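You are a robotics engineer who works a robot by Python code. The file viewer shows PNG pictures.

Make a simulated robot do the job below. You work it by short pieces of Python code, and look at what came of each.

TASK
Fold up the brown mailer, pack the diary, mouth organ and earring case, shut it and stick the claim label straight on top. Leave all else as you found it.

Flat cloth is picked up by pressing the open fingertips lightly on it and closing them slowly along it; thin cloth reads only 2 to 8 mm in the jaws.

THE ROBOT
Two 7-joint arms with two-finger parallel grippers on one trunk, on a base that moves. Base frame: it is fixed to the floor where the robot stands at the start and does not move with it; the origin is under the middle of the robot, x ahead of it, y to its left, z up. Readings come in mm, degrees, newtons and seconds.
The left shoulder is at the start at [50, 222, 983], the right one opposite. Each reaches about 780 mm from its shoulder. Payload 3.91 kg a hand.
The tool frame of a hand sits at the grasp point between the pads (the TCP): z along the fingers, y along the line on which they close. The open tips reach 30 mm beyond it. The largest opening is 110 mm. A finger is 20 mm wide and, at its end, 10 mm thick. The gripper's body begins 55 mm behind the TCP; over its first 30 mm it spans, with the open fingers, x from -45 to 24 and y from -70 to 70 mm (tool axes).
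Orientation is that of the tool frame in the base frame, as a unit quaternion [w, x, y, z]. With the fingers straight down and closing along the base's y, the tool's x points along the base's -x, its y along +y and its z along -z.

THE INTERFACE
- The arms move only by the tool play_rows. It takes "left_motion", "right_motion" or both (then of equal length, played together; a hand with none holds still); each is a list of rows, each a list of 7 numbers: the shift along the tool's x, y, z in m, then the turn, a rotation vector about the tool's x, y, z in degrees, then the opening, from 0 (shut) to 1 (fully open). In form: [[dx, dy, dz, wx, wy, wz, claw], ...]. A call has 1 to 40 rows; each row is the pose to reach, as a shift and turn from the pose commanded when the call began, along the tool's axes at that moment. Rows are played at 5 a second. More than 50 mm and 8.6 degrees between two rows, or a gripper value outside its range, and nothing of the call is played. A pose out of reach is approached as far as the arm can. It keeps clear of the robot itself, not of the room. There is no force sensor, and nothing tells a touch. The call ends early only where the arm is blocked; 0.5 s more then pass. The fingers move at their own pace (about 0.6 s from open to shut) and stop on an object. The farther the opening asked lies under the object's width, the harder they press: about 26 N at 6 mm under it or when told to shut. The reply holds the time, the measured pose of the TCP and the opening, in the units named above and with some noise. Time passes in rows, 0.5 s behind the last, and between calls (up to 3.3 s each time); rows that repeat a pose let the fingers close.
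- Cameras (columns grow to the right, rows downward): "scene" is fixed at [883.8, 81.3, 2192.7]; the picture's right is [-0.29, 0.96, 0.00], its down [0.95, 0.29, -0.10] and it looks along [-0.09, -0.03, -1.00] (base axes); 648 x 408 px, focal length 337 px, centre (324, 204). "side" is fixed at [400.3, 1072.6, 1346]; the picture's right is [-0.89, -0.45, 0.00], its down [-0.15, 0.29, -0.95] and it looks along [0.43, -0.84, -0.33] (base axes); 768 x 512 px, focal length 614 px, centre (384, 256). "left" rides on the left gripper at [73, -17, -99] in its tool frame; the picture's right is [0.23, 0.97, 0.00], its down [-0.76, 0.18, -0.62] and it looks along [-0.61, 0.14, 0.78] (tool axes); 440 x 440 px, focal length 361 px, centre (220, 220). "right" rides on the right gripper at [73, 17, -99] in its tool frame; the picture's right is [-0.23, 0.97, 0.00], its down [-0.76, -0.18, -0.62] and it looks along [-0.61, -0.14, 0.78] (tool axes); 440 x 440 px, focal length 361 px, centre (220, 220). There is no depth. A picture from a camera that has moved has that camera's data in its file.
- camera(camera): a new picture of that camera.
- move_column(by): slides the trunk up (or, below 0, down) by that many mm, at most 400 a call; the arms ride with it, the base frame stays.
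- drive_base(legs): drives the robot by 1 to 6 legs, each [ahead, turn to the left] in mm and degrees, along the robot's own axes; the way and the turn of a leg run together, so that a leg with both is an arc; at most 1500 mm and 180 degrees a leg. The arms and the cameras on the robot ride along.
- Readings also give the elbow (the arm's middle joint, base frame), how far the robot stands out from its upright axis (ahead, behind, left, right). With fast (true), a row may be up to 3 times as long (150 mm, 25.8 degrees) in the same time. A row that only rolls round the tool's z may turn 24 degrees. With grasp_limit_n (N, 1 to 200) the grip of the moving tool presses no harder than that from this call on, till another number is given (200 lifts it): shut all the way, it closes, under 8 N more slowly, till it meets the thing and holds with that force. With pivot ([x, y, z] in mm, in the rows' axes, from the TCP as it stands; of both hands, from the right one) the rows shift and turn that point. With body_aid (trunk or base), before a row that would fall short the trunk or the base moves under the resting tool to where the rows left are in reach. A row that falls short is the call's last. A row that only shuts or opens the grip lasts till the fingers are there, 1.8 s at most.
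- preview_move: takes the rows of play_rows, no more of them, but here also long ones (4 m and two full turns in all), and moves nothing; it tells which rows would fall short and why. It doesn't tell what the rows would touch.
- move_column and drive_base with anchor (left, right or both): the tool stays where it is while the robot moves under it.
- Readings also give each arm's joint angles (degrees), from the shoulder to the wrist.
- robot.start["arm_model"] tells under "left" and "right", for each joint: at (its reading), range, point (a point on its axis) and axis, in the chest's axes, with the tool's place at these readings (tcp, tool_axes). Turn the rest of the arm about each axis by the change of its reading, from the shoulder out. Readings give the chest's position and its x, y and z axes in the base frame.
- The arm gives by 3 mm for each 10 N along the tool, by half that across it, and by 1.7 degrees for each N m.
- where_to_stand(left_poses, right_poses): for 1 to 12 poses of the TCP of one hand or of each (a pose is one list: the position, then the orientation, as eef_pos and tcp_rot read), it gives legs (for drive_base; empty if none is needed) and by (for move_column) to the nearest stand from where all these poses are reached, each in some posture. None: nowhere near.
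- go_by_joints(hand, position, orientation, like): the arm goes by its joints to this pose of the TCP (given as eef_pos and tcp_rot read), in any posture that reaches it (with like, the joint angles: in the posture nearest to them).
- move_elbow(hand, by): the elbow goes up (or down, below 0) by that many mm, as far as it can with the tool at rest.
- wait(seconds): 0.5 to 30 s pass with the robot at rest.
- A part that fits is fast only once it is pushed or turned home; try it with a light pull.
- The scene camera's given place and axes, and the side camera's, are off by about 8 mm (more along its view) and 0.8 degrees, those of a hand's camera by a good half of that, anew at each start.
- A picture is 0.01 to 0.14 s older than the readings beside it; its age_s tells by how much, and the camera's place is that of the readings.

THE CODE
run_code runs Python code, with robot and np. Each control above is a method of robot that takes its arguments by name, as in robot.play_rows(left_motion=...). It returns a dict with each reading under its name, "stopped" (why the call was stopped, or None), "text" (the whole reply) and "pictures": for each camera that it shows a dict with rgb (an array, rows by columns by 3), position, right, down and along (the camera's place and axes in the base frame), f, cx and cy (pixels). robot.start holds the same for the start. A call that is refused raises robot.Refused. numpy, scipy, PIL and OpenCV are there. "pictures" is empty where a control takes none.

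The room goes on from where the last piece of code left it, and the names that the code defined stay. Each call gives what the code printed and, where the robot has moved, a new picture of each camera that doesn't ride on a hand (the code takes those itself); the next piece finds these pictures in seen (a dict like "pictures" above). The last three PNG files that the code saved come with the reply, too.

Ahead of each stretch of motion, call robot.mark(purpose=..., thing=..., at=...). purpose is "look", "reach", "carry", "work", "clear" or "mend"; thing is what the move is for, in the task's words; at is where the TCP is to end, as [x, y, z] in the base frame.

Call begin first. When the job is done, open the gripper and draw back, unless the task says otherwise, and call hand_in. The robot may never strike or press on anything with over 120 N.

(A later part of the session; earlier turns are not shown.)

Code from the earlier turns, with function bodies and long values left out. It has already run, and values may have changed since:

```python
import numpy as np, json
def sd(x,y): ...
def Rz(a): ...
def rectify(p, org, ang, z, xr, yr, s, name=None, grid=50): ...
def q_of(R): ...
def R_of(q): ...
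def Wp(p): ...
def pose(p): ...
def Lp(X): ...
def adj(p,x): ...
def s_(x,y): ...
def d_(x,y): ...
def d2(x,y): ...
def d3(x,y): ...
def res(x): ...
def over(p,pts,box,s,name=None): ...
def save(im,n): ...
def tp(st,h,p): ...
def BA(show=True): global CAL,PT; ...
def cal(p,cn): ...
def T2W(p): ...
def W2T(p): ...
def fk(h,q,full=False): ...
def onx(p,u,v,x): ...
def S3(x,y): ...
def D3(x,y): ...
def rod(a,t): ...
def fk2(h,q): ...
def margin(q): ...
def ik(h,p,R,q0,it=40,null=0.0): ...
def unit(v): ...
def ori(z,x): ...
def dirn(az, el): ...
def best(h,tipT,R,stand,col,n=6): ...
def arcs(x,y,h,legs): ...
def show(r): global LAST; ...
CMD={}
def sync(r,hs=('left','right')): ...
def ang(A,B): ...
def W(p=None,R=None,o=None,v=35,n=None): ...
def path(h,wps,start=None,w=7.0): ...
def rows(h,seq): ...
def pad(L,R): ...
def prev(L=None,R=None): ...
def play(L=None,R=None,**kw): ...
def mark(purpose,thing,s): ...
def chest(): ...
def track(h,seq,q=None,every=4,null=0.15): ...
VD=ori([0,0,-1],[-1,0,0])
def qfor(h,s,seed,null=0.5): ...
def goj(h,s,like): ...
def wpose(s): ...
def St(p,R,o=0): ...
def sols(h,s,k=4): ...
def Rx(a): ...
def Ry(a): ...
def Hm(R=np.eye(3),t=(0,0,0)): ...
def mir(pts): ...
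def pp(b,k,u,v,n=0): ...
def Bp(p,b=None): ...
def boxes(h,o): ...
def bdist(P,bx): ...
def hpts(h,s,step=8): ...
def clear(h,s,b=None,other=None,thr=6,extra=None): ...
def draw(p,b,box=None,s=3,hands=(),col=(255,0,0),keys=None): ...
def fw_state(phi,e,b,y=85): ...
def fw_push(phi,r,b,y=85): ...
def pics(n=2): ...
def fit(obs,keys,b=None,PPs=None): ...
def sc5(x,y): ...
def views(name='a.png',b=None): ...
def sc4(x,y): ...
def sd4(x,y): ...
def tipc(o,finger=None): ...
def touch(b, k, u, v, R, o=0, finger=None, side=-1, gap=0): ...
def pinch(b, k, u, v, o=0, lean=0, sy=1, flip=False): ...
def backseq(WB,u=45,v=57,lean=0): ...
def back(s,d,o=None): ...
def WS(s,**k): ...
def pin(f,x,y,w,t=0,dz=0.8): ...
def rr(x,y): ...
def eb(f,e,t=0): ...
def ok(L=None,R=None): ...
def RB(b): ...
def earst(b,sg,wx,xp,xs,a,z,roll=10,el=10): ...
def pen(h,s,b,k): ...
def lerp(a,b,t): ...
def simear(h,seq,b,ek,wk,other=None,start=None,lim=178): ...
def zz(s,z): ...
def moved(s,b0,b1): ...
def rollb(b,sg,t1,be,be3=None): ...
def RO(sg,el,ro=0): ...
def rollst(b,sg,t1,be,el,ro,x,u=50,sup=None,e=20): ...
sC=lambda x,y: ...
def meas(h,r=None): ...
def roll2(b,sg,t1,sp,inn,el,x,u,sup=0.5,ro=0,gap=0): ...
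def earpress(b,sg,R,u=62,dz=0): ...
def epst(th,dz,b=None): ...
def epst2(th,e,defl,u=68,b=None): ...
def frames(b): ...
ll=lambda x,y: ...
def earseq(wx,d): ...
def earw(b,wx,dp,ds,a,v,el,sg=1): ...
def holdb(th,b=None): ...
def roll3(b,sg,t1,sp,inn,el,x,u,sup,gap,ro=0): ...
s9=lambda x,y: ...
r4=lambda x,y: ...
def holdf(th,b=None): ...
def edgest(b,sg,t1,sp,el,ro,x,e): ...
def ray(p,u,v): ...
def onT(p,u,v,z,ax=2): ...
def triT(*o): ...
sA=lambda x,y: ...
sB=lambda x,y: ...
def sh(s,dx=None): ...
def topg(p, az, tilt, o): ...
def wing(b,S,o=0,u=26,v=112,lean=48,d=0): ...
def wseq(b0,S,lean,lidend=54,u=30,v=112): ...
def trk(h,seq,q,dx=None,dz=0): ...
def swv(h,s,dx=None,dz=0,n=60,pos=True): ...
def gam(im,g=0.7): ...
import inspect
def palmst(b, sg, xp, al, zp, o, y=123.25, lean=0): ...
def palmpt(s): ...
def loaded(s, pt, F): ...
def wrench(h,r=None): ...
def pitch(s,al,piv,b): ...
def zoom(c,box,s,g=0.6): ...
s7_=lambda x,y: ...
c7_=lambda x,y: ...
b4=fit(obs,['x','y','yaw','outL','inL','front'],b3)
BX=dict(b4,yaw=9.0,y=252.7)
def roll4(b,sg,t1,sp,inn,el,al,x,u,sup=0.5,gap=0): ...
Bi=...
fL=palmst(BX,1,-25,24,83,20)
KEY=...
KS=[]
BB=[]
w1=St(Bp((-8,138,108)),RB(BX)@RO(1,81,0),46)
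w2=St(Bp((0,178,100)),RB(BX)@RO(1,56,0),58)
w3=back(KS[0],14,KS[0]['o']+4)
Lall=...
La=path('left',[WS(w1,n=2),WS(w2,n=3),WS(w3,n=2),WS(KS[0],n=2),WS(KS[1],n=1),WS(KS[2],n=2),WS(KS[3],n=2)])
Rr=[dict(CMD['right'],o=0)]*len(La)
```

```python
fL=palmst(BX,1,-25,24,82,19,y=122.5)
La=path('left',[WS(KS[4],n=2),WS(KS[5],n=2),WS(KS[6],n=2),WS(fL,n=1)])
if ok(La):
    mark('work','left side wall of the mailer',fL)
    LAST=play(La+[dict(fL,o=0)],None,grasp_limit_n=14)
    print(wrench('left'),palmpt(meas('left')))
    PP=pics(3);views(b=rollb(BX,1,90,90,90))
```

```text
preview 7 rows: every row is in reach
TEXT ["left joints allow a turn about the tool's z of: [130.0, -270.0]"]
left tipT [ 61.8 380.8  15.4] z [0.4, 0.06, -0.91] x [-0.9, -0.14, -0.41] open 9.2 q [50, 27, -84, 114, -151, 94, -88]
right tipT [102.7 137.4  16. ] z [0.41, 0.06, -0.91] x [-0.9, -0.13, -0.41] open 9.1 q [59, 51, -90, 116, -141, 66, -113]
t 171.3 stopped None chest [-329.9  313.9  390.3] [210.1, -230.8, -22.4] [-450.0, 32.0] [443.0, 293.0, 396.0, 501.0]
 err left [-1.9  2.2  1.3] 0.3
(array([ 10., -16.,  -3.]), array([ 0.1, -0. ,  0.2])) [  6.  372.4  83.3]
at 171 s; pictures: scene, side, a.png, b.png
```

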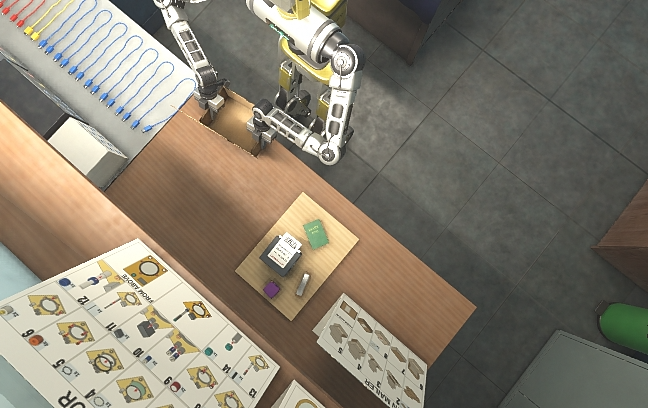

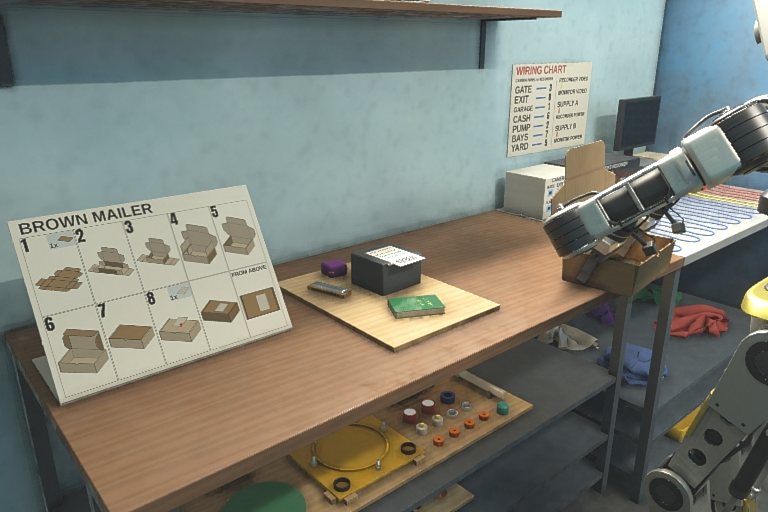

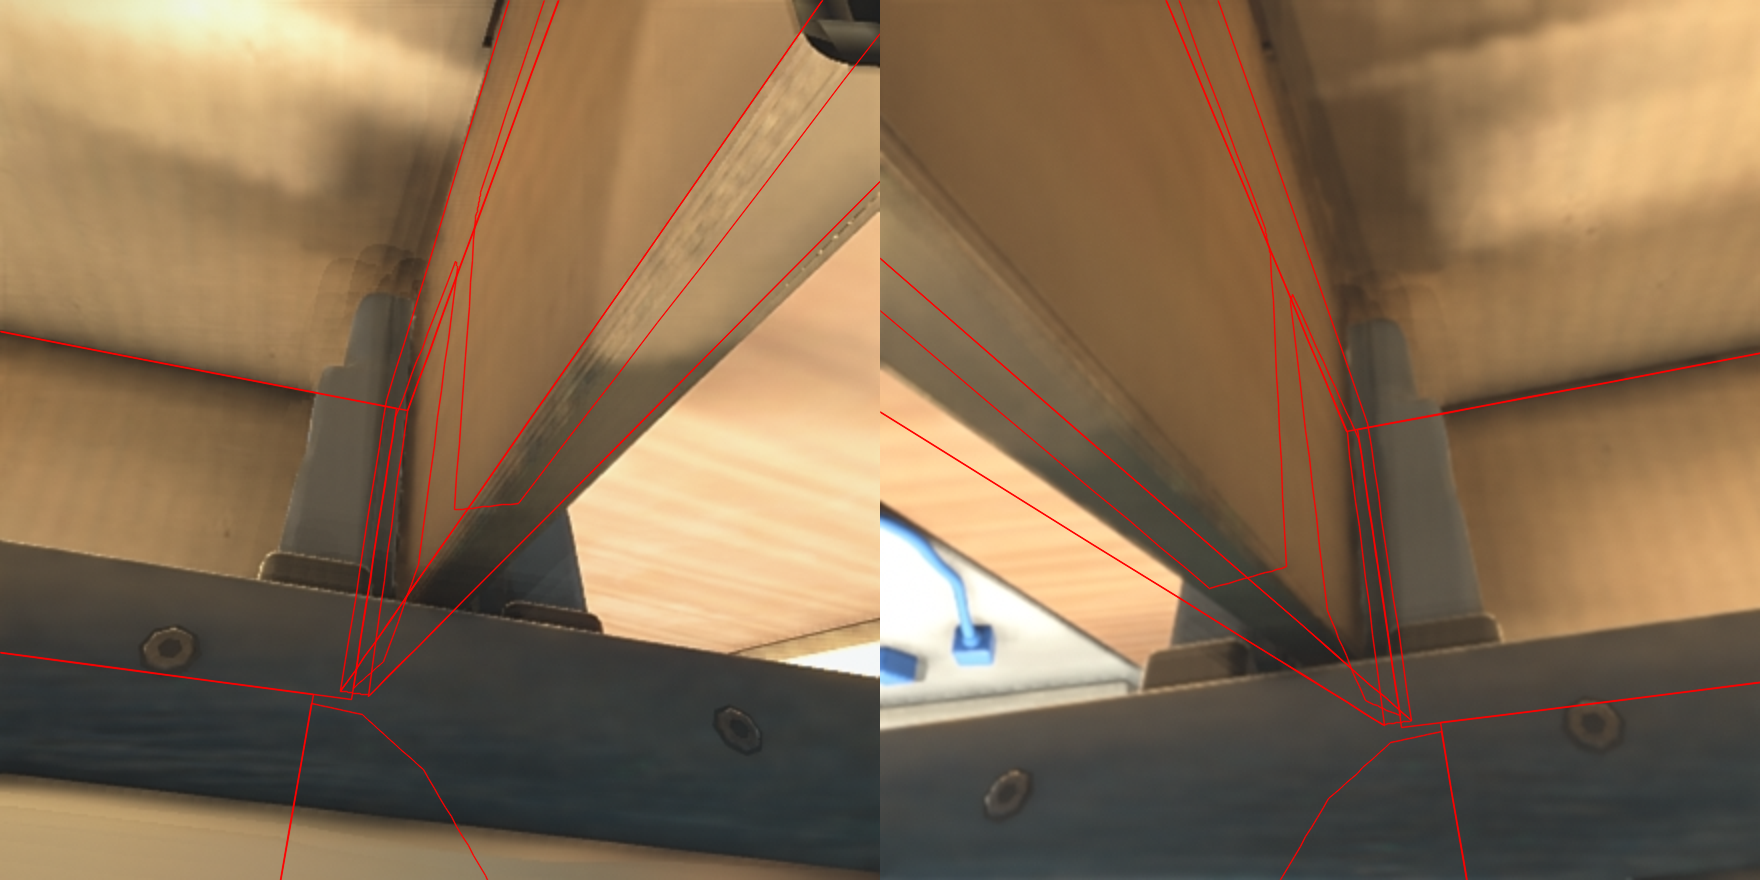

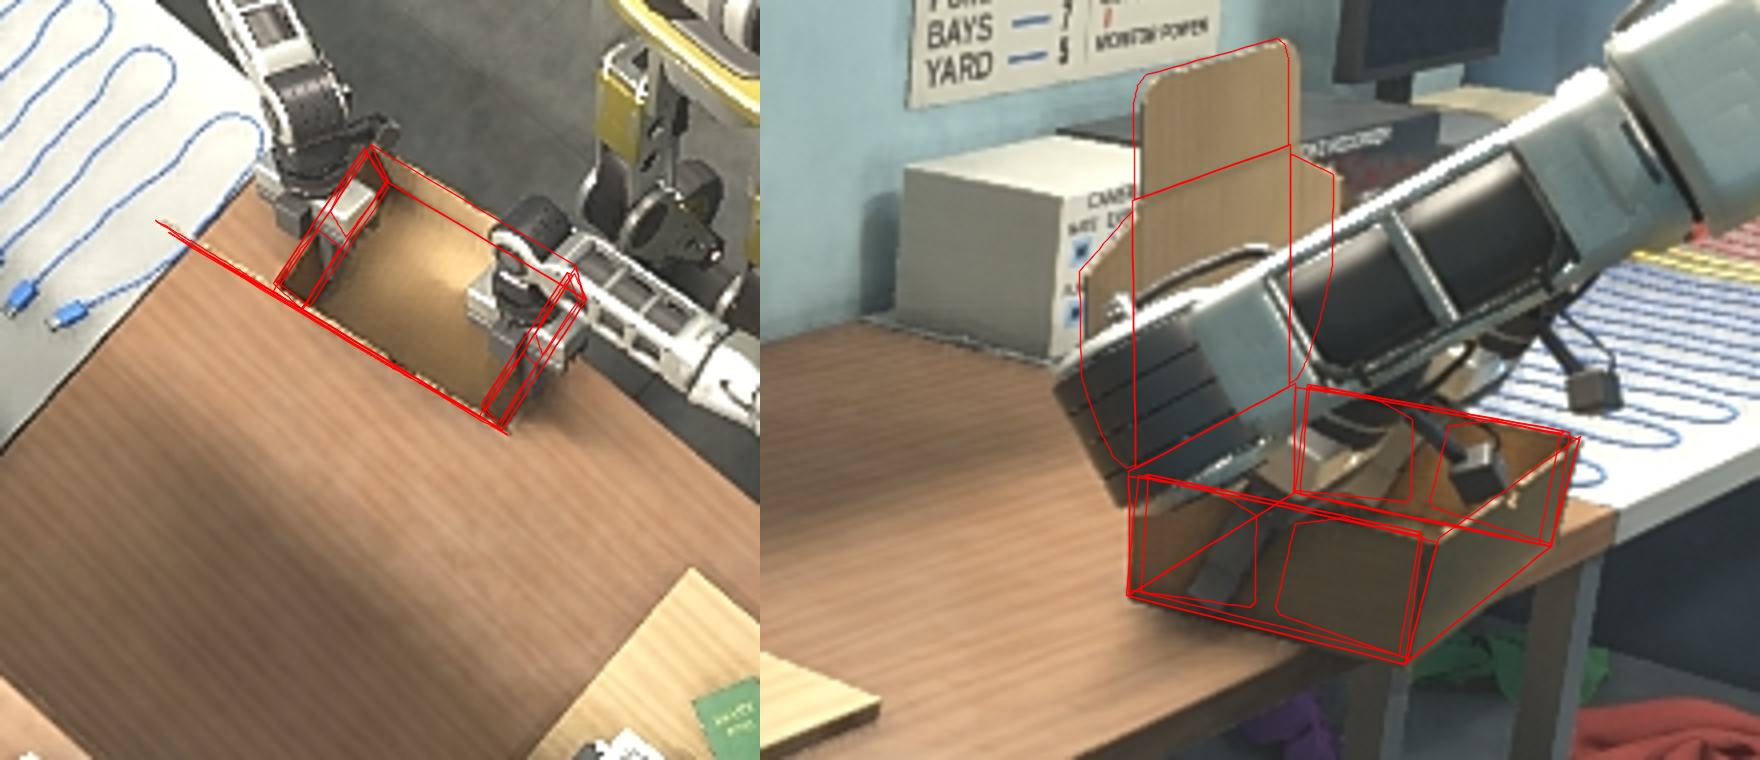

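```python
s5=dict(CMD['left']);s5['p']=s5['p']+[0,1.5,79.0-palmpt(s5)[2]]
s6=loaded(s5,palmpt(s5),np.array([3,0,-50.]))
La=path('left',[WS(s6,n=4)])
s7=dict(s5,p=s5['p']+[0,0,4.5],o=0);s8=dict(s7,o=20)
if ok(La):
    mark('work','left side wall of the mailer',s5)
    LAST=play(La)
    print(wrench('left'),palmpt(meas('left')))
    if palmpt(meas('left'))[2]<80 and not LAST['stopped']:
        LAST=play(path('left',[WS(s7,n=2),WS(s8,n=1)]))
    PP=pics(3);views(b=dict(BX,x=1e4))
```

```text
preview 4 rows: every row is in reach
TEXT ["left joints allow a turn about the tool's z of: [130.0, -260.0]"]
left tipT [ 64.1 379.8  12.8] z [0.44, 0.07, -0.9] x [-0.88, -0.14, -0.44] open 9.3 q [51, 27, -87, 114, -154, 93, -86]
right tipT [102.4 137.1  16. ] z [0.41, 0.06, -0.91] x [-0.9, -0.13, -0.41] open 9.1 q [59, 51, -90, 116, -141, 66, -113]
t 172.7 stopped None chest [-332.6  313.   389. ] [210.1, -230.8, -22.4] [-450.0, 32.0] [442.0, 293.0, 393.0, 501.0]
 err left [-4.4 -1.1 14.8] 1.1
(array([  4.,   3., -55.]), array([ 0.1, -0.7,  0. ])) [  5.6 370.4  78.3]
TEXT ["left joints allow a turn about the tool's z of: [130.0, -270.0]"]
left tipT [ 62.8 381.2  16.1] z [0.4, 0.06, -0.91] x [-0.9, -0.15, -0.4] open 19.8 q [52, 27, -85, 114, -150, 94, -86]
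right tipT [102.8 137.1  16. ] z [0.41, 0.06, -0.91] x [-0.9, -0.14, -0.41] open 9.1 q [59, 52, -90, 117, -141, 66, -114]
t 173.7 stopped None chest [-329.1  313.8  388.8] [210.1, -230.8, -22.4] [-450.0, 32.0] [443.0, 293.0, 396.0, 502.0]
 err left [-0.9  1.1  0.4] 0.3
at 174 s; pictures: scene, side, a.png, b.png
```

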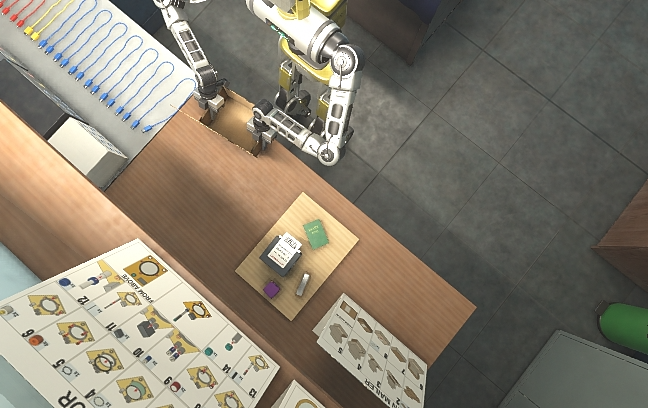

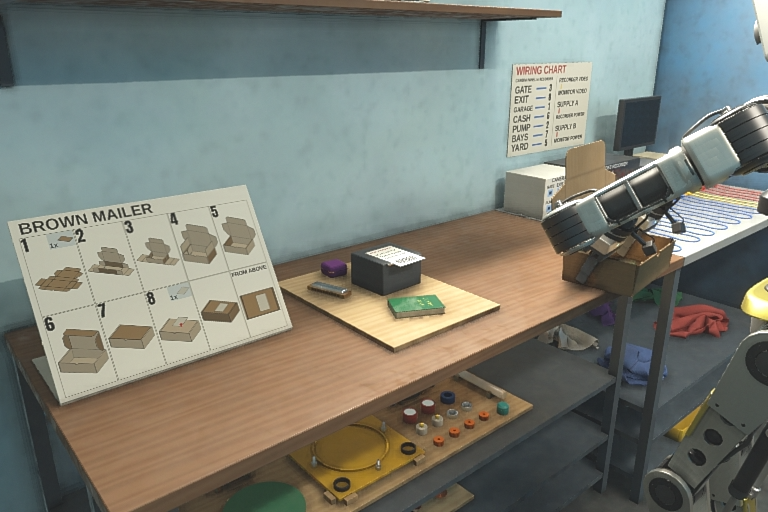

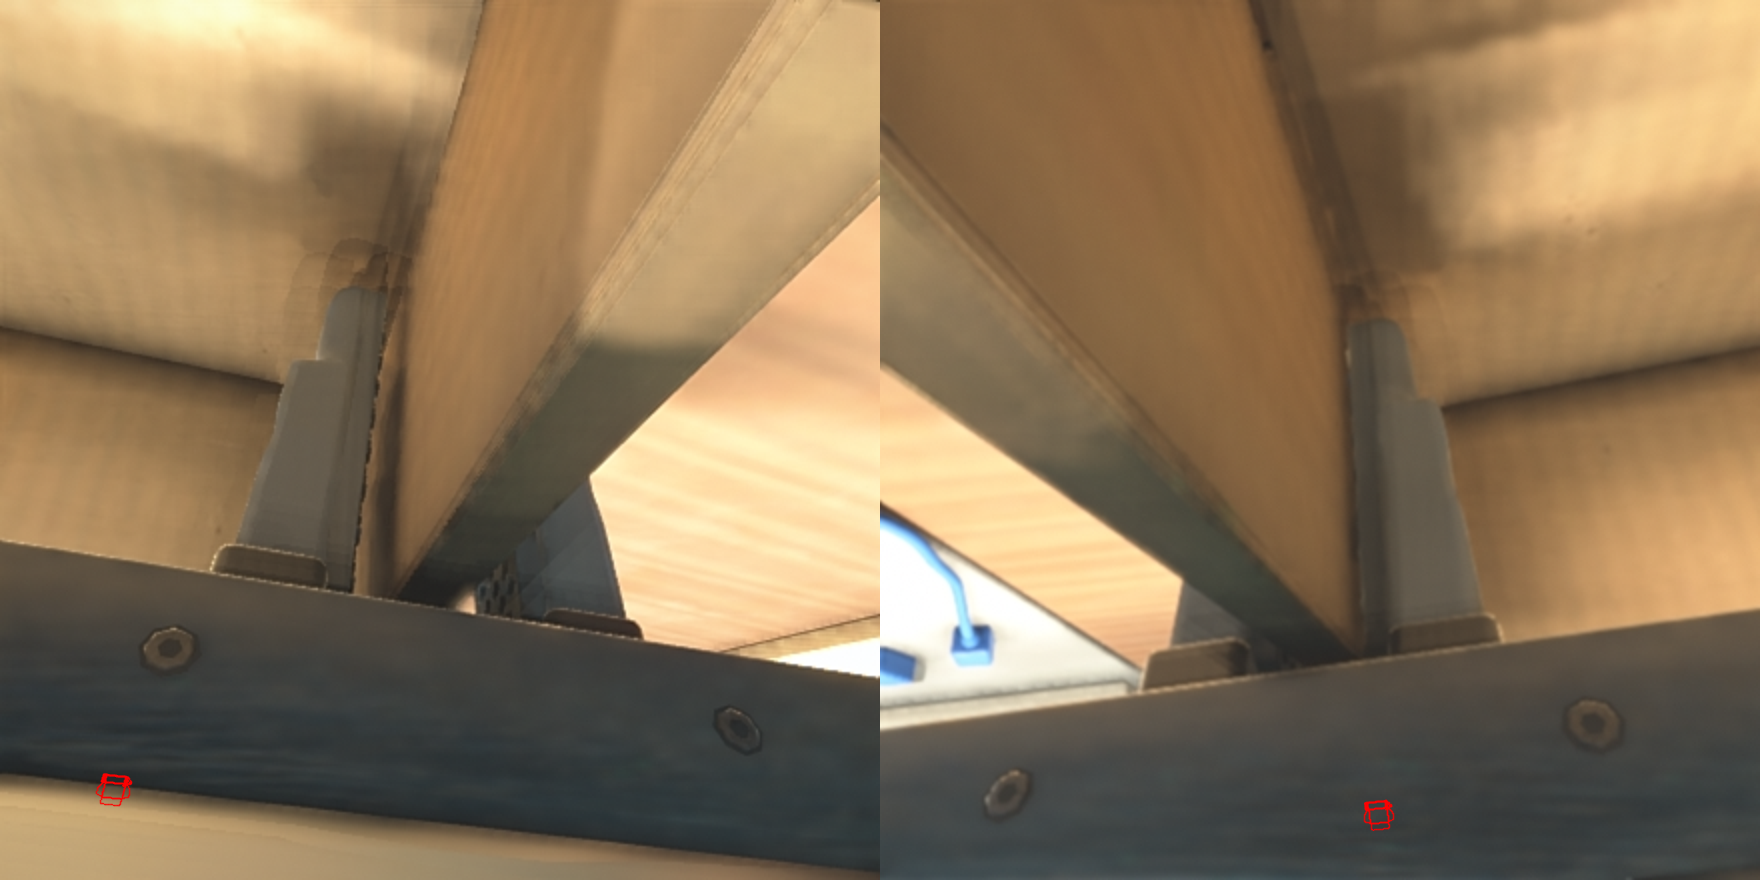

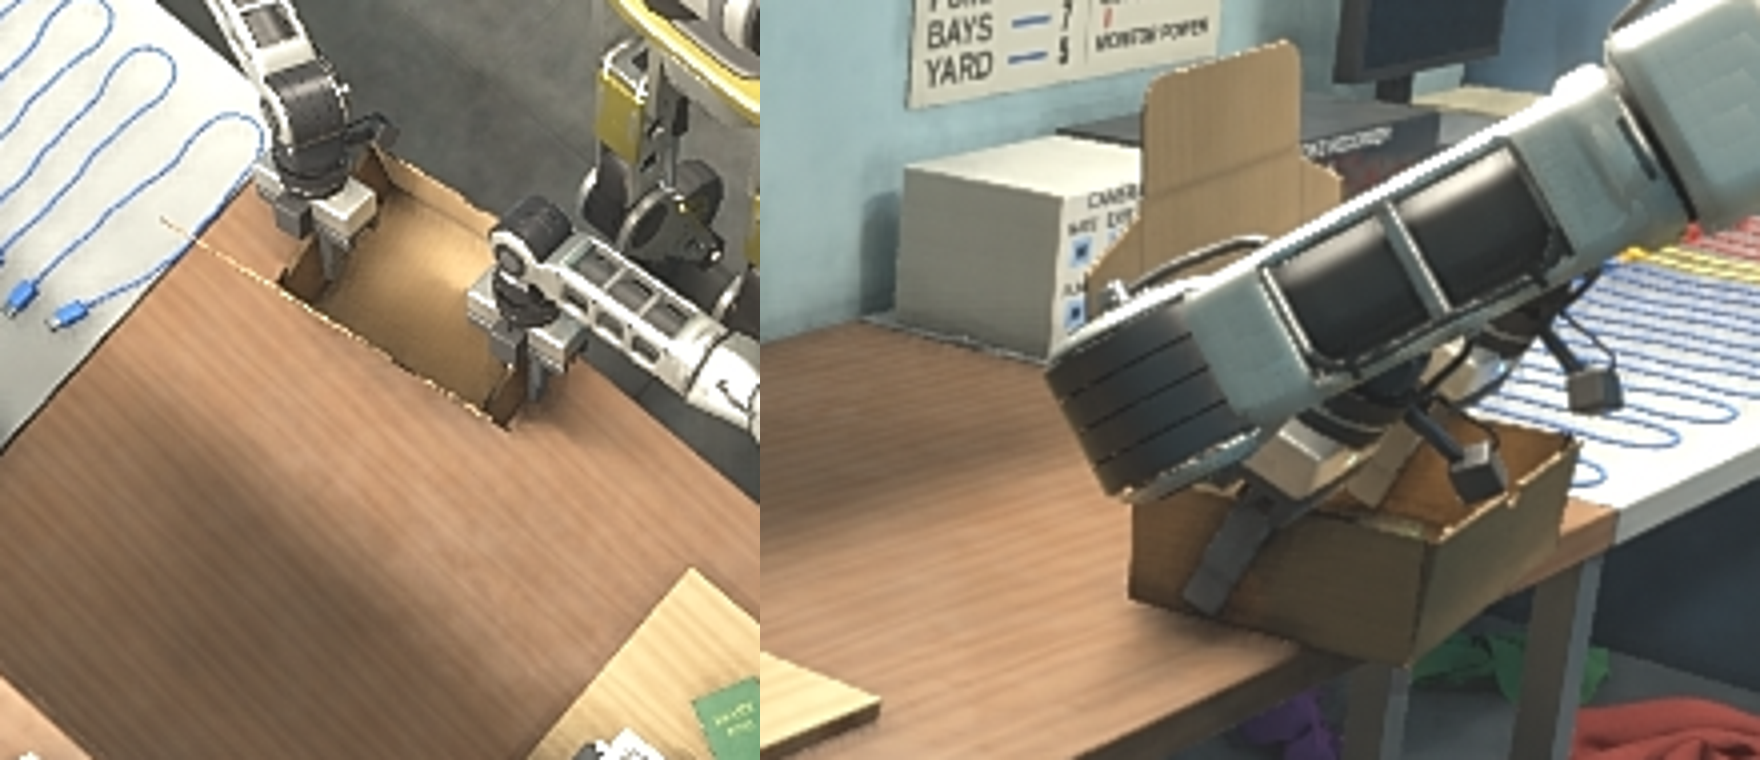

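```python
BX=rollb(BX,1,90,90,90)
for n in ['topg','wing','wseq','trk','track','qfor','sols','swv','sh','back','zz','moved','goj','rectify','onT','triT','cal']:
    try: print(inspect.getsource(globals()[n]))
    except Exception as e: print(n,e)
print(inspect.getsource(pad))
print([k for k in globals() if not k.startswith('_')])
```

```text
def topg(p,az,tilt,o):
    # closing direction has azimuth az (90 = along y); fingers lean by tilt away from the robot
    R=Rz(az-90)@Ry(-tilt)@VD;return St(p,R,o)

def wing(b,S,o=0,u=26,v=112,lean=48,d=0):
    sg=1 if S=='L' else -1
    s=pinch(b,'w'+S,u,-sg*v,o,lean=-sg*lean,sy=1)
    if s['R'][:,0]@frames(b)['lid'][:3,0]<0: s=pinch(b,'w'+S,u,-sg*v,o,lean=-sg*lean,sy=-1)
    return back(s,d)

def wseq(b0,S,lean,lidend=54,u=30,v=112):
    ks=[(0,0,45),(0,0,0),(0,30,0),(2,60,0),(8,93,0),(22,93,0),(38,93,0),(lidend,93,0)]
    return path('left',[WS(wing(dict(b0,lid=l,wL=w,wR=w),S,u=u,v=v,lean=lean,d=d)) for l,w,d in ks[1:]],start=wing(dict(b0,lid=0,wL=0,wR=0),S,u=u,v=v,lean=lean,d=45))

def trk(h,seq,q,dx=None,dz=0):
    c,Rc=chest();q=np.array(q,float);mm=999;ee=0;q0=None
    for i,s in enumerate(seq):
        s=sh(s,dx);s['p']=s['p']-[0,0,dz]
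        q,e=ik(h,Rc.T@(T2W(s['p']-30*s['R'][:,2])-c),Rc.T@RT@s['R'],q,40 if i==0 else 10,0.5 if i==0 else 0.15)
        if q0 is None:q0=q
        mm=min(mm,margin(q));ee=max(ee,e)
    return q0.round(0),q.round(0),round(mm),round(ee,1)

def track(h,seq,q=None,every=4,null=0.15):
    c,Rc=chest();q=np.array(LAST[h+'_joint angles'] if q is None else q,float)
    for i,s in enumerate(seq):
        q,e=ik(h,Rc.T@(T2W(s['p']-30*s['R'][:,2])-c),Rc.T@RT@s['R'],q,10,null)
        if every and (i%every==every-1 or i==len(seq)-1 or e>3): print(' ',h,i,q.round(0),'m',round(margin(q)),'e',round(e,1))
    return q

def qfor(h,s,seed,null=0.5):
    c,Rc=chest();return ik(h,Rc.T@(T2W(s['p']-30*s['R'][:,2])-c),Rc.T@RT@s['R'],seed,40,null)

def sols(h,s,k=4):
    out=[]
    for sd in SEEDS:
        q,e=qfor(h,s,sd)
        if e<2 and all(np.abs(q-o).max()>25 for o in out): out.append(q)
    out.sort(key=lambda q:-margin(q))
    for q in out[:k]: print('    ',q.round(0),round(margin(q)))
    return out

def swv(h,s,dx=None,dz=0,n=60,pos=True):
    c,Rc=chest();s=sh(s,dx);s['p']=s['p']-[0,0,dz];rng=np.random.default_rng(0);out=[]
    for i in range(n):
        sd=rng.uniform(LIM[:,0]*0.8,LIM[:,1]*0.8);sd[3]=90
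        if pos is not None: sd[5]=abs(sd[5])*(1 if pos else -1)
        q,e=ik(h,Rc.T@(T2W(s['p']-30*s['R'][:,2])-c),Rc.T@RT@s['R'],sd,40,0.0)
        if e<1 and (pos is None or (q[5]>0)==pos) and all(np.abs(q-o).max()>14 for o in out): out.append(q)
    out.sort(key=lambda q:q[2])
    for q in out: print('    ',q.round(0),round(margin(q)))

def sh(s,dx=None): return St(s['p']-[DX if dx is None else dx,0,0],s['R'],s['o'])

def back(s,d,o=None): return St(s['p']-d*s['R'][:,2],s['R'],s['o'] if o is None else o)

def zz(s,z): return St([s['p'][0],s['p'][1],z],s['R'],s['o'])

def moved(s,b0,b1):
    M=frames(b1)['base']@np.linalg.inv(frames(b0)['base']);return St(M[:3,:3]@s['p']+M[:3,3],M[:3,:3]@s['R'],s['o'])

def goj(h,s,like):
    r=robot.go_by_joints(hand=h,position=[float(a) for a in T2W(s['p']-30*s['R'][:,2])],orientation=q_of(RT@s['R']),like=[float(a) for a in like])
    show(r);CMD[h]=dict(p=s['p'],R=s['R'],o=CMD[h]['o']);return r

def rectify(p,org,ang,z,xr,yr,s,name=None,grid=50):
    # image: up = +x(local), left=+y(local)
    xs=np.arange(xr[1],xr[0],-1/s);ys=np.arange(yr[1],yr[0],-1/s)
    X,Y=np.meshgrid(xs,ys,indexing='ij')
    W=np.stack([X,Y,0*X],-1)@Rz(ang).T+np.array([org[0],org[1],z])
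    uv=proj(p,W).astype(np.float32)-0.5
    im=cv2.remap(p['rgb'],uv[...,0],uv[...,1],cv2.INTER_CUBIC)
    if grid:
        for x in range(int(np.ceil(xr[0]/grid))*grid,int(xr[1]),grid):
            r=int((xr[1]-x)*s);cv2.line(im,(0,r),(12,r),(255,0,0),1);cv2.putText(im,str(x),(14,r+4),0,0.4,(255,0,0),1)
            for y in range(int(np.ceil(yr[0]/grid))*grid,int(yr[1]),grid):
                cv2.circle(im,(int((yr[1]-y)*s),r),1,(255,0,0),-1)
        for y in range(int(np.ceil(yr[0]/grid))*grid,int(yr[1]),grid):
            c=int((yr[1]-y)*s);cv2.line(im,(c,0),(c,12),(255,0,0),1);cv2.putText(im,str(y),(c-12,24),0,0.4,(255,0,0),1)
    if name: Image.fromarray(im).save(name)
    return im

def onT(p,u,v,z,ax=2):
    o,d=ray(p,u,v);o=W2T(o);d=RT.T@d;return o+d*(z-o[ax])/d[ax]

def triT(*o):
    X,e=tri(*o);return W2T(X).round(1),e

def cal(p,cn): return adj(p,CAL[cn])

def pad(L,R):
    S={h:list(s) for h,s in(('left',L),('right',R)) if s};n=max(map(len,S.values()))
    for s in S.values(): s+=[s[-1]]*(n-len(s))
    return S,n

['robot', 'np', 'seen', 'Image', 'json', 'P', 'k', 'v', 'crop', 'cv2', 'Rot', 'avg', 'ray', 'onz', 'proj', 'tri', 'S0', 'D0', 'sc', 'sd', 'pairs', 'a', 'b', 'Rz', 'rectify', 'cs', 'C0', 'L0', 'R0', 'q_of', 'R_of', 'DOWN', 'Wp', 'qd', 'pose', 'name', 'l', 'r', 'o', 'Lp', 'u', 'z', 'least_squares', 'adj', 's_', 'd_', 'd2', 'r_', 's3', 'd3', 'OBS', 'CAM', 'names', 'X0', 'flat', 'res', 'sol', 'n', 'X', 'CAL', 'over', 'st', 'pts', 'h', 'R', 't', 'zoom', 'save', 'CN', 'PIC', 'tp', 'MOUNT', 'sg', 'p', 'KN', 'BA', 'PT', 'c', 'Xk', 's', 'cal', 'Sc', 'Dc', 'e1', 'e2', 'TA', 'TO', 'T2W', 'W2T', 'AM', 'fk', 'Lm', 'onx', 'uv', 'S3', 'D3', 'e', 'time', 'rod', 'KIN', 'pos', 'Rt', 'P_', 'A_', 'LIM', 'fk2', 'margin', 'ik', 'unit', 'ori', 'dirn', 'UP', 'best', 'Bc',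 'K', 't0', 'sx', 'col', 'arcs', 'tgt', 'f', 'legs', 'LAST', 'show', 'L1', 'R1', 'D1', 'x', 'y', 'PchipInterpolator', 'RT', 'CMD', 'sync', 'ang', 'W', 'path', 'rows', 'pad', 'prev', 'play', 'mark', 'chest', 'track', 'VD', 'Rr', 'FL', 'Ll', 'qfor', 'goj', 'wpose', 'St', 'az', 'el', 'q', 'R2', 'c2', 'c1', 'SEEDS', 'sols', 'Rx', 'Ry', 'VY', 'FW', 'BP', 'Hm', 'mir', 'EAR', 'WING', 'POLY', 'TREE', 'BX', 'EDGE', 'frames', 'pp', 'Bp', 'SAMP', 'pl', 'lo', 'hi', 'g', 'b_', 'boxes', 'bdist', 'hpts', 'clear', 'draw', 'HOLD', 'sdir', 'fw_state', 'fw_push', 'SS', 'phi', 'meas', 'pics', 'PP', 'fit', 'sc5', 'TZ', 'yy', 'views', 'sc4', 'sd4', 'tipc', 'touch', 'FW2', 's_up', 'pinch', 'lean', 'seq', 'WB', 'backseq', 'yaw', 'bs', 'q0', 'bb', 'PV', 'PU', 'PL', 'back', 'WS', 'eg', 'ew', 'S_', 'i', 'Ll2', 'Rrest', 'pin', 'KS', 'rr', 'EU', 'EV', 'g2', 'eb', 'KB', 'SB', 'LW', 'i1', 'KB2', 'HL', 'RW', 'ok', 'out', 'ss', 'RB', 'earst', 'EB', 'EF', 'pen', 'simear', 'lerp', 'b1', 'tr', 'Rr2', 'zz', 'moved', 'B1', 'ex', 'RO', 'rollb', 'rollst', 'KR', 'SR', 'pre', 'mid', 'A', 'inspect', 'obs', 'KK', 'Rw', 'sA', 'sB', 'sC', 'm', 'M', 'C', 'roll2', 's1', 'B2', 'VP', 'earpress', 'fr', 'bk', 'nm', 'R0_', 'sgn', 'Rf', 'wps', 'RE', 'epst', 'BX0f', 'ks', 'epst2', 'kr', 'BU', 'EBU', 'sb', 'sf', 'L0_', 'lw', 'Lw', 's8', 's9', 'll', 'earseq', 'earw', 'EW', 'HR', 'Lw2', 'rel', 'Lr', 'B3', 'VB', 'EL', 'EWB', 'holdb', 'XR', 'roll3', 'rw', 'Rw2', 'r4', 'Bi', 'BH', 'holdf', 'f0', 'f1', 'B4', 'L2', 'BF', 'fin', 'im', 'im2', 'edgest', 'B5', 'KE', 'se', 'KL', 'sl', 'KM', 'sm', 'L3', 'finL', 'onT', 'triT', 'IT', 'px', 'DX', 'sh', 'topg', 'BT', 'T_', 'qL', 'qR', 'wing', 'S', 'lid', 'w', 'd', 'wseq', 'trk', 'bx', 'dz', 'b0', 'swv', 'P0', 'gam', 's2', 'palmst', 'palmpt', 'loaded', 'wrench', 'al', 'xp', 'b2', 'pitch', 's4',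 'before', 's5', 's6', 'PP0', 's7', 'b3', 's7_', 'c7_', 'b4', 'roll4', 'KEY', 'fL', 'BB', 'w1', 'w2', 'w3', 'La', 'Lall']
at 174 s; pictures: none, as the robot has not moved
```

```python
BT=dict(BX,x=320.,y=310.,yaw=0.)
qL=np.array(LAST['left_joint angles'],float)
def chain(h,sts,q,dx=165,dz=-80,names=None):
    prv=sts[0]
    for i,s in enumerate(sts[1:]):
        seq=path(h,[WS(s)],start=prv);r=trk(h,seq,q,dx,dz);q=r[1];print(names[i] if names else i,len(seq),q,r[2],r[3]);prv=s
    return q
st0=dict(CMD['left'],p=CMD['left']['p']+[165,0,-80])
gD=topg([187,783,14.5],153.6,20,84);pD=topg([328,255,8],90,20,70)
gO=topg([372,880,15],109.8,15,42);pO=topg([328,322,8],90,15,30)
gC=topg([465,800,20],178,15,70);pC=topg([328,378,12],90,15,60)
up=lambda s,z=150:zz(s,z)
q=chain('left',[st0,back(st0,90),up(gD),gD,up(gD),up(pD),pD,up(pD),up(gO),gO,up(gO),up(pO),pO,up(pO),up(gC),gC,up(gC),up(pC),pC],qL,names='out preD gD up overD pD up preO gO up overO pO up preC gC up overC pC'.split())
```

```text
out 3 [  89.   22. -109.  128. -125.   87.  -60.] 16 0.0
preD 13 [ 110.   92. -100.  120. -106.  100.  -91.] 4 0.0
gD 4 [  73.   90.  -91.  118. -119.   76.  -82.] 22 0.0
up 4 [  76.   92.  -66.  120. -105.   98.  -91.] 17 0.0
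overD 16 [103.   3. -97.  83. -96.  82. -99.] 11 0.0
pD 4 [  90.    1. -108.   81. -108.   70.  -94.] 24 0.0
up 4 [101.   3. -95.  83. -98.  84. -99.] 26 0.0
preO 18 [ 103.   62. -100.   52.  -88.   80. -170.] 2 0.0
gO 4 [  81.   61.  -94.   50.  -88.   64. -170.] 2 0.0
up 4 [  97.   62.  -89.   52.  -94.   82. -170.] 2 0.0
overO 16 [ 104.   15.  -98.   90.  -91.   82. -105.] 8 0.0
pO 4 [  91.   12. -108.   88. -104.   69. -100.] 35 0.0
up 4 [ 103.   15.  -96.   90.  -92.   83. -105.] 32 0.0
preC 15 [  95.   21. -108.    2.  -87.   89. -111.] 0 32.3
gC 4 [  82.   21. -105.    2.  -85.   77. -108.] 0 37.8
up 4 [  95.   21. -106.    2.  -88.   89. -111.] 0 31.9
overC 13 [ 105.   25.  -98.   96.  -91.   81. -108.] 10 3.0
pC 4 [  92.   23. -108.   95. -105.   69. -103.] 38 0.0
at 174 s; pictures: none, as the robot has not moved
```

```python
def shz(s,dx=165,dz=-80): return St(s['p']-[dx,0,dz],s['R'],s['o'])
def pv(h,sts,dx=165,dz=-80):
    seq=[shz(s,dx,dz) for s in sts];r=robot.preview_move(**{h+'_motion':rows(h,seq)});print(r['text']);return r
base=[back(st0,90),up(gD),gD,up(gD),up(pD),pD,up(pD)]
pv('left',base+[up(gO),gO,up(gO),up(pO),pO])
gC2=topg([465,800,20],88,24,70)
pv('left',[back(st0,90),up(pO),up(gC2),gC2,up(gC2),up(pC),pC])
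print('organ');swv('left',gO,165,-80,pos=None)
print('case');swv('left',gC2,165,-80,pos=None)
def topg2(p,az,tilt,o,side=0):
    return St(p,Rz(az-90)@Ry(-tilt)@Rx(side)@VD,o)
gC3=topg2([465,800,20],178,25,70,-12);print(gC3['R'][:,2]);print('case x');swv('left',gC3,165,-80,pos=None)
```

```text
every row is in reach
left hand would fall short: row 3, 4, 5, 6 (row 3: joint 7 at its end (1 is at the shoulder); short by 63.0 mm and 1.0 degrees; another posture of the arm reaches the last pose; with body_aid the robot looks for a place from which the rows are in reach)
organ
     [ 104.   55. -143.   50.  124.  -50.    5.] 4
     [  91.   60. -113.   50.  103.  -59.    9.] 34
     [  90.   60. -111.   50.  -79.   59. -171.] 1
     [ 76.  61. -83.  50.  86. -67.  10.] 48
     [ 62.  58. -54.  50.  70. -74.   8.] 41
     [ 53.  53. -31.  50.  55. -81.   4.] 34
     [ 49.  36.  11.  50.  17. -92. -10.] 23
     [  49.   35.   12.   50. -164.   92.  169.] 0
     [ 58.  21.  45.  50. -21. -91. -28.] 24
     [ 64.  16.  59.  50. -37. -87. -35.] 28
     [ 72.  13.  75.  50. 125.  81. 139.] 33
     [ 79.  12.  90.  50. -70. -74. -45.] 35
     [ 81.  12.  94.  50. 106.  72. 135.] 35
     [ 88.  13. 107.  50. -88. -66. -46.] 36
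     [ 92.  15. 116.  50.  82.  61. 134.] 31
     [101.  20. 135.  50.  58.  51. 138.] 12
     [ 105.   25.  147.   50. -139.  -46.  -36.] 0
case
     [  96.   43. -136.   39.  135.  -45.  -19.] 11
     [  94.   44. -132.   39.  -49.   46.  162.] 10
     [ 81.  48. -93.  39.  99. -56. -12.] 37
     [ 66.  44. -49.  39.  67. -67. -14.] 37
     [  63.   42.  -41.   39. -119.   69.  165.] 7
     [ 60.  38. -24.  39.  47. -74. -18.] 37
     [  58.   35.  -15.   39. -141.   76.  159.] 13
     [ 58.  28.   6.  39.  21. -79. -27.] 36
     [  58.   26.   11.   39. -164.   80.  151.] 0
     [ 59.  22.  22.  39.   5. -81. -33.] 34
     [ 67.  13.  55.  39. -28. -78. -46.] 36
     [ 70.  11.  63.  39. 144.  77. 131.] 20
     [ 76.   9.  79.  39. 128.  72. 127.] 32
     [ 82.   9.  97.  39. 110.  66. 123.] 32
     [ 87.  10. 110.  39. -82. -61. -58.] 33
     [ 91.  12. 121.  39.  86.  57. 122.] 26
     [ 92.  12. 124.  39. -98. -56. -58.] 23
     [ 97.  17. 143.  39.  61.  49. 125.] 4
     [  98.   19.  147.   39. -125.  -48.  -54.] 0
[ 0.2  0.4 -0.9]
case x
     [  97.   29. -147.   38.  -69.   52.  -85.] 0
     [  95.   31. -141.   39.  105.  -54.   96.] 6
     [  90.   35. -122.   38.   88.  -60.   97.] 25
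     [  85.   36. -106.   38.   76.  -64.   96.] 36
     [  83.   37.  -99.   38. -110.   67.  -85.] 36
     [ 75.  36. -75.  38.  52. -72.  92.] 36
     [  74.   36.  -73.   38. -129.   73.  -89.] 35
     [ 69.  34. -57.  38.  38. -76.  88.] 36
     [  67.   33.  -51.   38. -146.   77.  -94.] 18
     [ 65.  31. -39.  39.  25. -79.  83.] 36
     [  63.   28.  -29.   38. -164.   80. -100.] 0
     [ 61.  25. -20.  39.   8. -81.  77.] 34
     [  60.   17.    6.   39.  164.   80. -112.] 0
     [ 60.  17.   7.  39. -17. -80.  68.] 35
     [  63.    8.   32.   39.  139.   76. -120.] 25
     [ 66.   5.  46.  39. -54. -72.  56.] 28
     [ 74.  -0.  73.  39. -80. -63.  52.] 23
     [  82.   -1.   97.   39. -103.  -55.   52.] 22
     [  83.   -1.  100.   39.   73.   54. -127.] 22
     [  93.    4.  130.   38.   38.   45. -119.] 17
     [  96.    8.  146.   39. -164.  -42.   68.] 0
     [  97.    8.  147.   38.   15.   42. -111.] 0
at 174 s; pictures: scene, side
```

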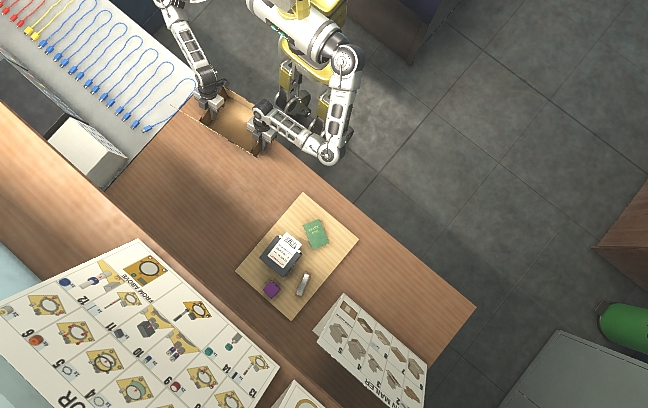

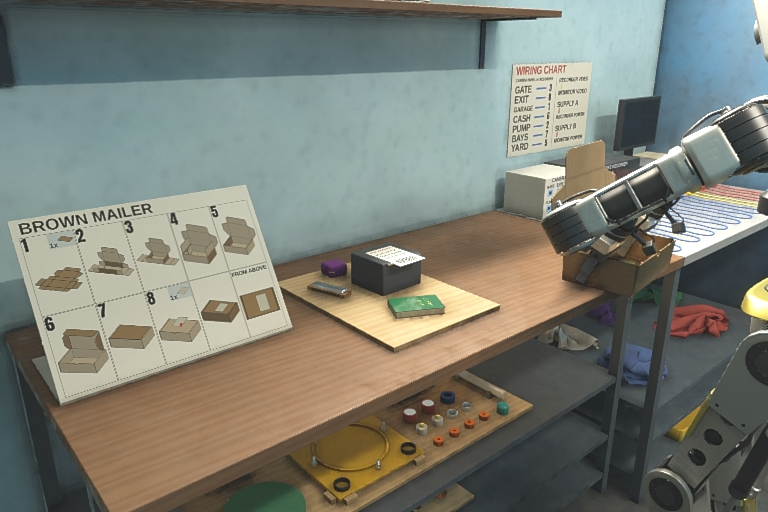

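```python
sync(LAST,['right'])
BC=dict(BX,x=155.,y=310.,yaw=0.,z=3.6+92)
cr=CMD['right'];rC=moved(cr,BX,BC)
rU=moved(cr,BX,dict(BX,x=BX['x']+10,z=3.6+22))
preD=shz(zz(gD,112));preD['o']=84
lo=dict(CMD['left']);l1=dict(back(lo,78),o=26);l1['p']=l1['p']+[12,3,4]
l2=lerp(l1,preD,0.3);l2['p'][2]=150
La=path('left',[WS(l1,n=3),WS(l2,n=3),WS(preD,n=8)])
Rr=[cr]*4+path('right',[WS(rU,n=2),WS(rC,n=8)])
def boxof(s,s0,b0):
    M=Hm(s['R'],s['p'])@np.linalg.inv(Hm(s0['R'],s0['p']))@frames(b0)['base'];return dict(b0,x=M[0,3],y=M[1,3],z=M[2,3],yaw=np.degrees(np.arctan2(M[1,0],M[0,0])))
S,n=pad(La,Rr)
for a,b in zip(S['left'],S['right']): print(a['p'],b['p'],clear('left',a,boxof(b,cr,BX),b,thr=10))
print(ok(La,Rr));track('left',La);track('right',Rr)
```

```text
[ 55.6 378.7  42.6] [102.8 137.1  16. ] tip+/outL:8 fin+/outL:8 fin+/spL:8 fin-/spL:7 tip-/inL:7 fin-/inL:7
[ 48.9 378.2  67.7] [102.8 137.1  16. ] tip+/outL:10 tip+/spL:10 tip-/spL:8 tip-/inL:8
[ 44.3 378.2  90.9] [102.8 137.1  16. ] 
[ 41.6 401.2 114. ] [102.8 137.1  16. ] 
[ 40.6 426.2 124.8] [107.3 137.1  27.3] 
[ 39.6 451.2 135.5] [112.8 137.1  38. ] 
[ 38.6 475.4 142.8] [119.4 138.1  47.8] 
[ 37.6 499.6 150. ] [126.6 140.8  57.5] 
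[ 35.5 537.5 158.8] [134.7 145.2  66.9] 
[ 33.5 574.9 166.8] [143.5 151.1  76. ] 
[ 31.4 611.7 173.9] [153.2 158.4  84.7] 
[ 29.5 647.7 180.1] [163.7 167.1  92.9] 
[ 27.5 683.  185.1] [175.1 177.  100.7] 
[ 25.6 717.3 188.8] [187.4 187.9 108. ] 
[ 23.8 750.7 191.2] [187.4 187.9 108. ] 
[ 22. 783. 192.] [187.4 187.9 108. ] 
preview 16 rows: every row is in reach
True
  left 3 [  72.   31.  -90.  129. -130.  100.  -73.] m 15 e 0.0
  left 7 [  86.   50.  -95.  137. -119.   95.  -67.] m 7 e 0.0
  left 11 [  94.   78.  -95.  136. -111.   93.  -78.] m 8 e 0.0
  left 15 [  94.   93.  -92.  121. -109.   93.  -89.] m 22 e 0.0
  right 3 [  61.   52.  -91.  117. -141.   66. -113.] m 23 e 0.0
  right 7 [  68.   51.  -90.  116. -133.   69. -115.] m 28 e 0.0
  right 11 [  74.   43.  -89.  109. -127.   74. -112.] m 35 e 0.0
  right 13 [  77.   36.  -89.  103. -124.   77. -109.] m 38 e 0.0
at 174 s; pictures: scene, side
```

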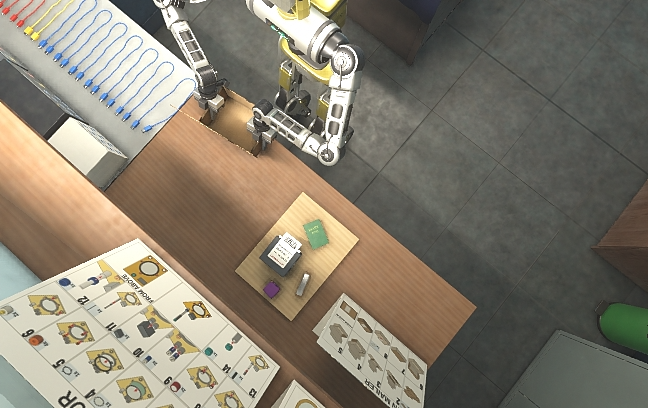

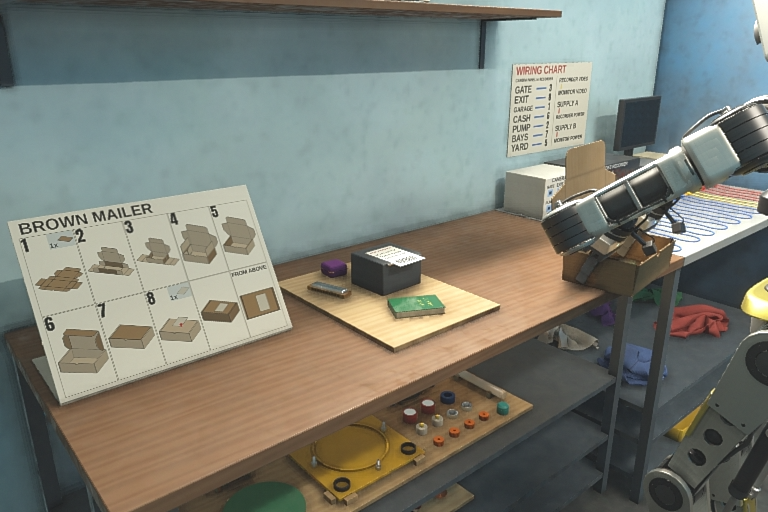

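```python
l2['p'][0]=62
La=path('left',[WS(l1,n=3),WS(l2,n=4),WS(preD,n=8)])
Rr=[cr]*4+path('right',[WS(rU,n=2),WS(rC,n=8)])
S,n=pad(La,Rr)
print([clear('left',a,boxof(b,cr,BX),b,thr=6) for a,b in zip(S['left'],S['right'])])
if ok(La,Rr):
    mark('carry','brown mailer',rC)
    LAST=play(La,Rr,grasp_limit_n=200)
    PP=pics(2)
    def views(b=None,sc=(130,70,330,270),sd=(400,100,720,340)):
        b=b or BX
        save(np.hstack([draw(PP['left'],b,s=2),draw(PP['right'],b,s=2)]),'a.png')
        A=draw(PP['scene'],b,sc,4);B=draw(PP['side'],b,sd,3);h=max(len(A),len(B))
        save(np.hstack([np.pad(A,((0,h-len(A)),(0,0),(0,0))),np.pad(B,((0,h-len(B)),(0,0),(0,0)))]),'b.png')
    views(BC)
```

```text
['', '', '', '', '', '', '', '', '', '', '', '', '', '', '']
preview 15 rows: every row is in reach
TEXT ["left joints allow a turn about the tool's z of: [80.0, -260.0]", "right joints allow a turn about the tool's z of: [320.0, -70.0]"]
left tipT [ 19.1 784.  192. ] z [0.15, 0.31, -0.94] x [-0.41, -0.84, -0.34] open 83.4 q [72, 94, -70, 121, -108, 91, -88]
right tipT [187.1 188.3 107.2] z [0.41, 0.0, -0.91] x [-0.91, 0.01, -0.41] open 9.1 q [72, 36, -82, 102, -127, 80, -112]
t 177.2 stopped None chest [-328.9  313.6  389. ] [210.1, -230.8, -22.4] [-450.0, 32.0] [526.0, 293.0, 581.0, 443.0]
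 err left [-2.9  1.  -0. ] 0.4
 err right [-0.3  0.4 -0.7] 0.2
at 177 s; pictures: scene, side, a.png, b.png
```

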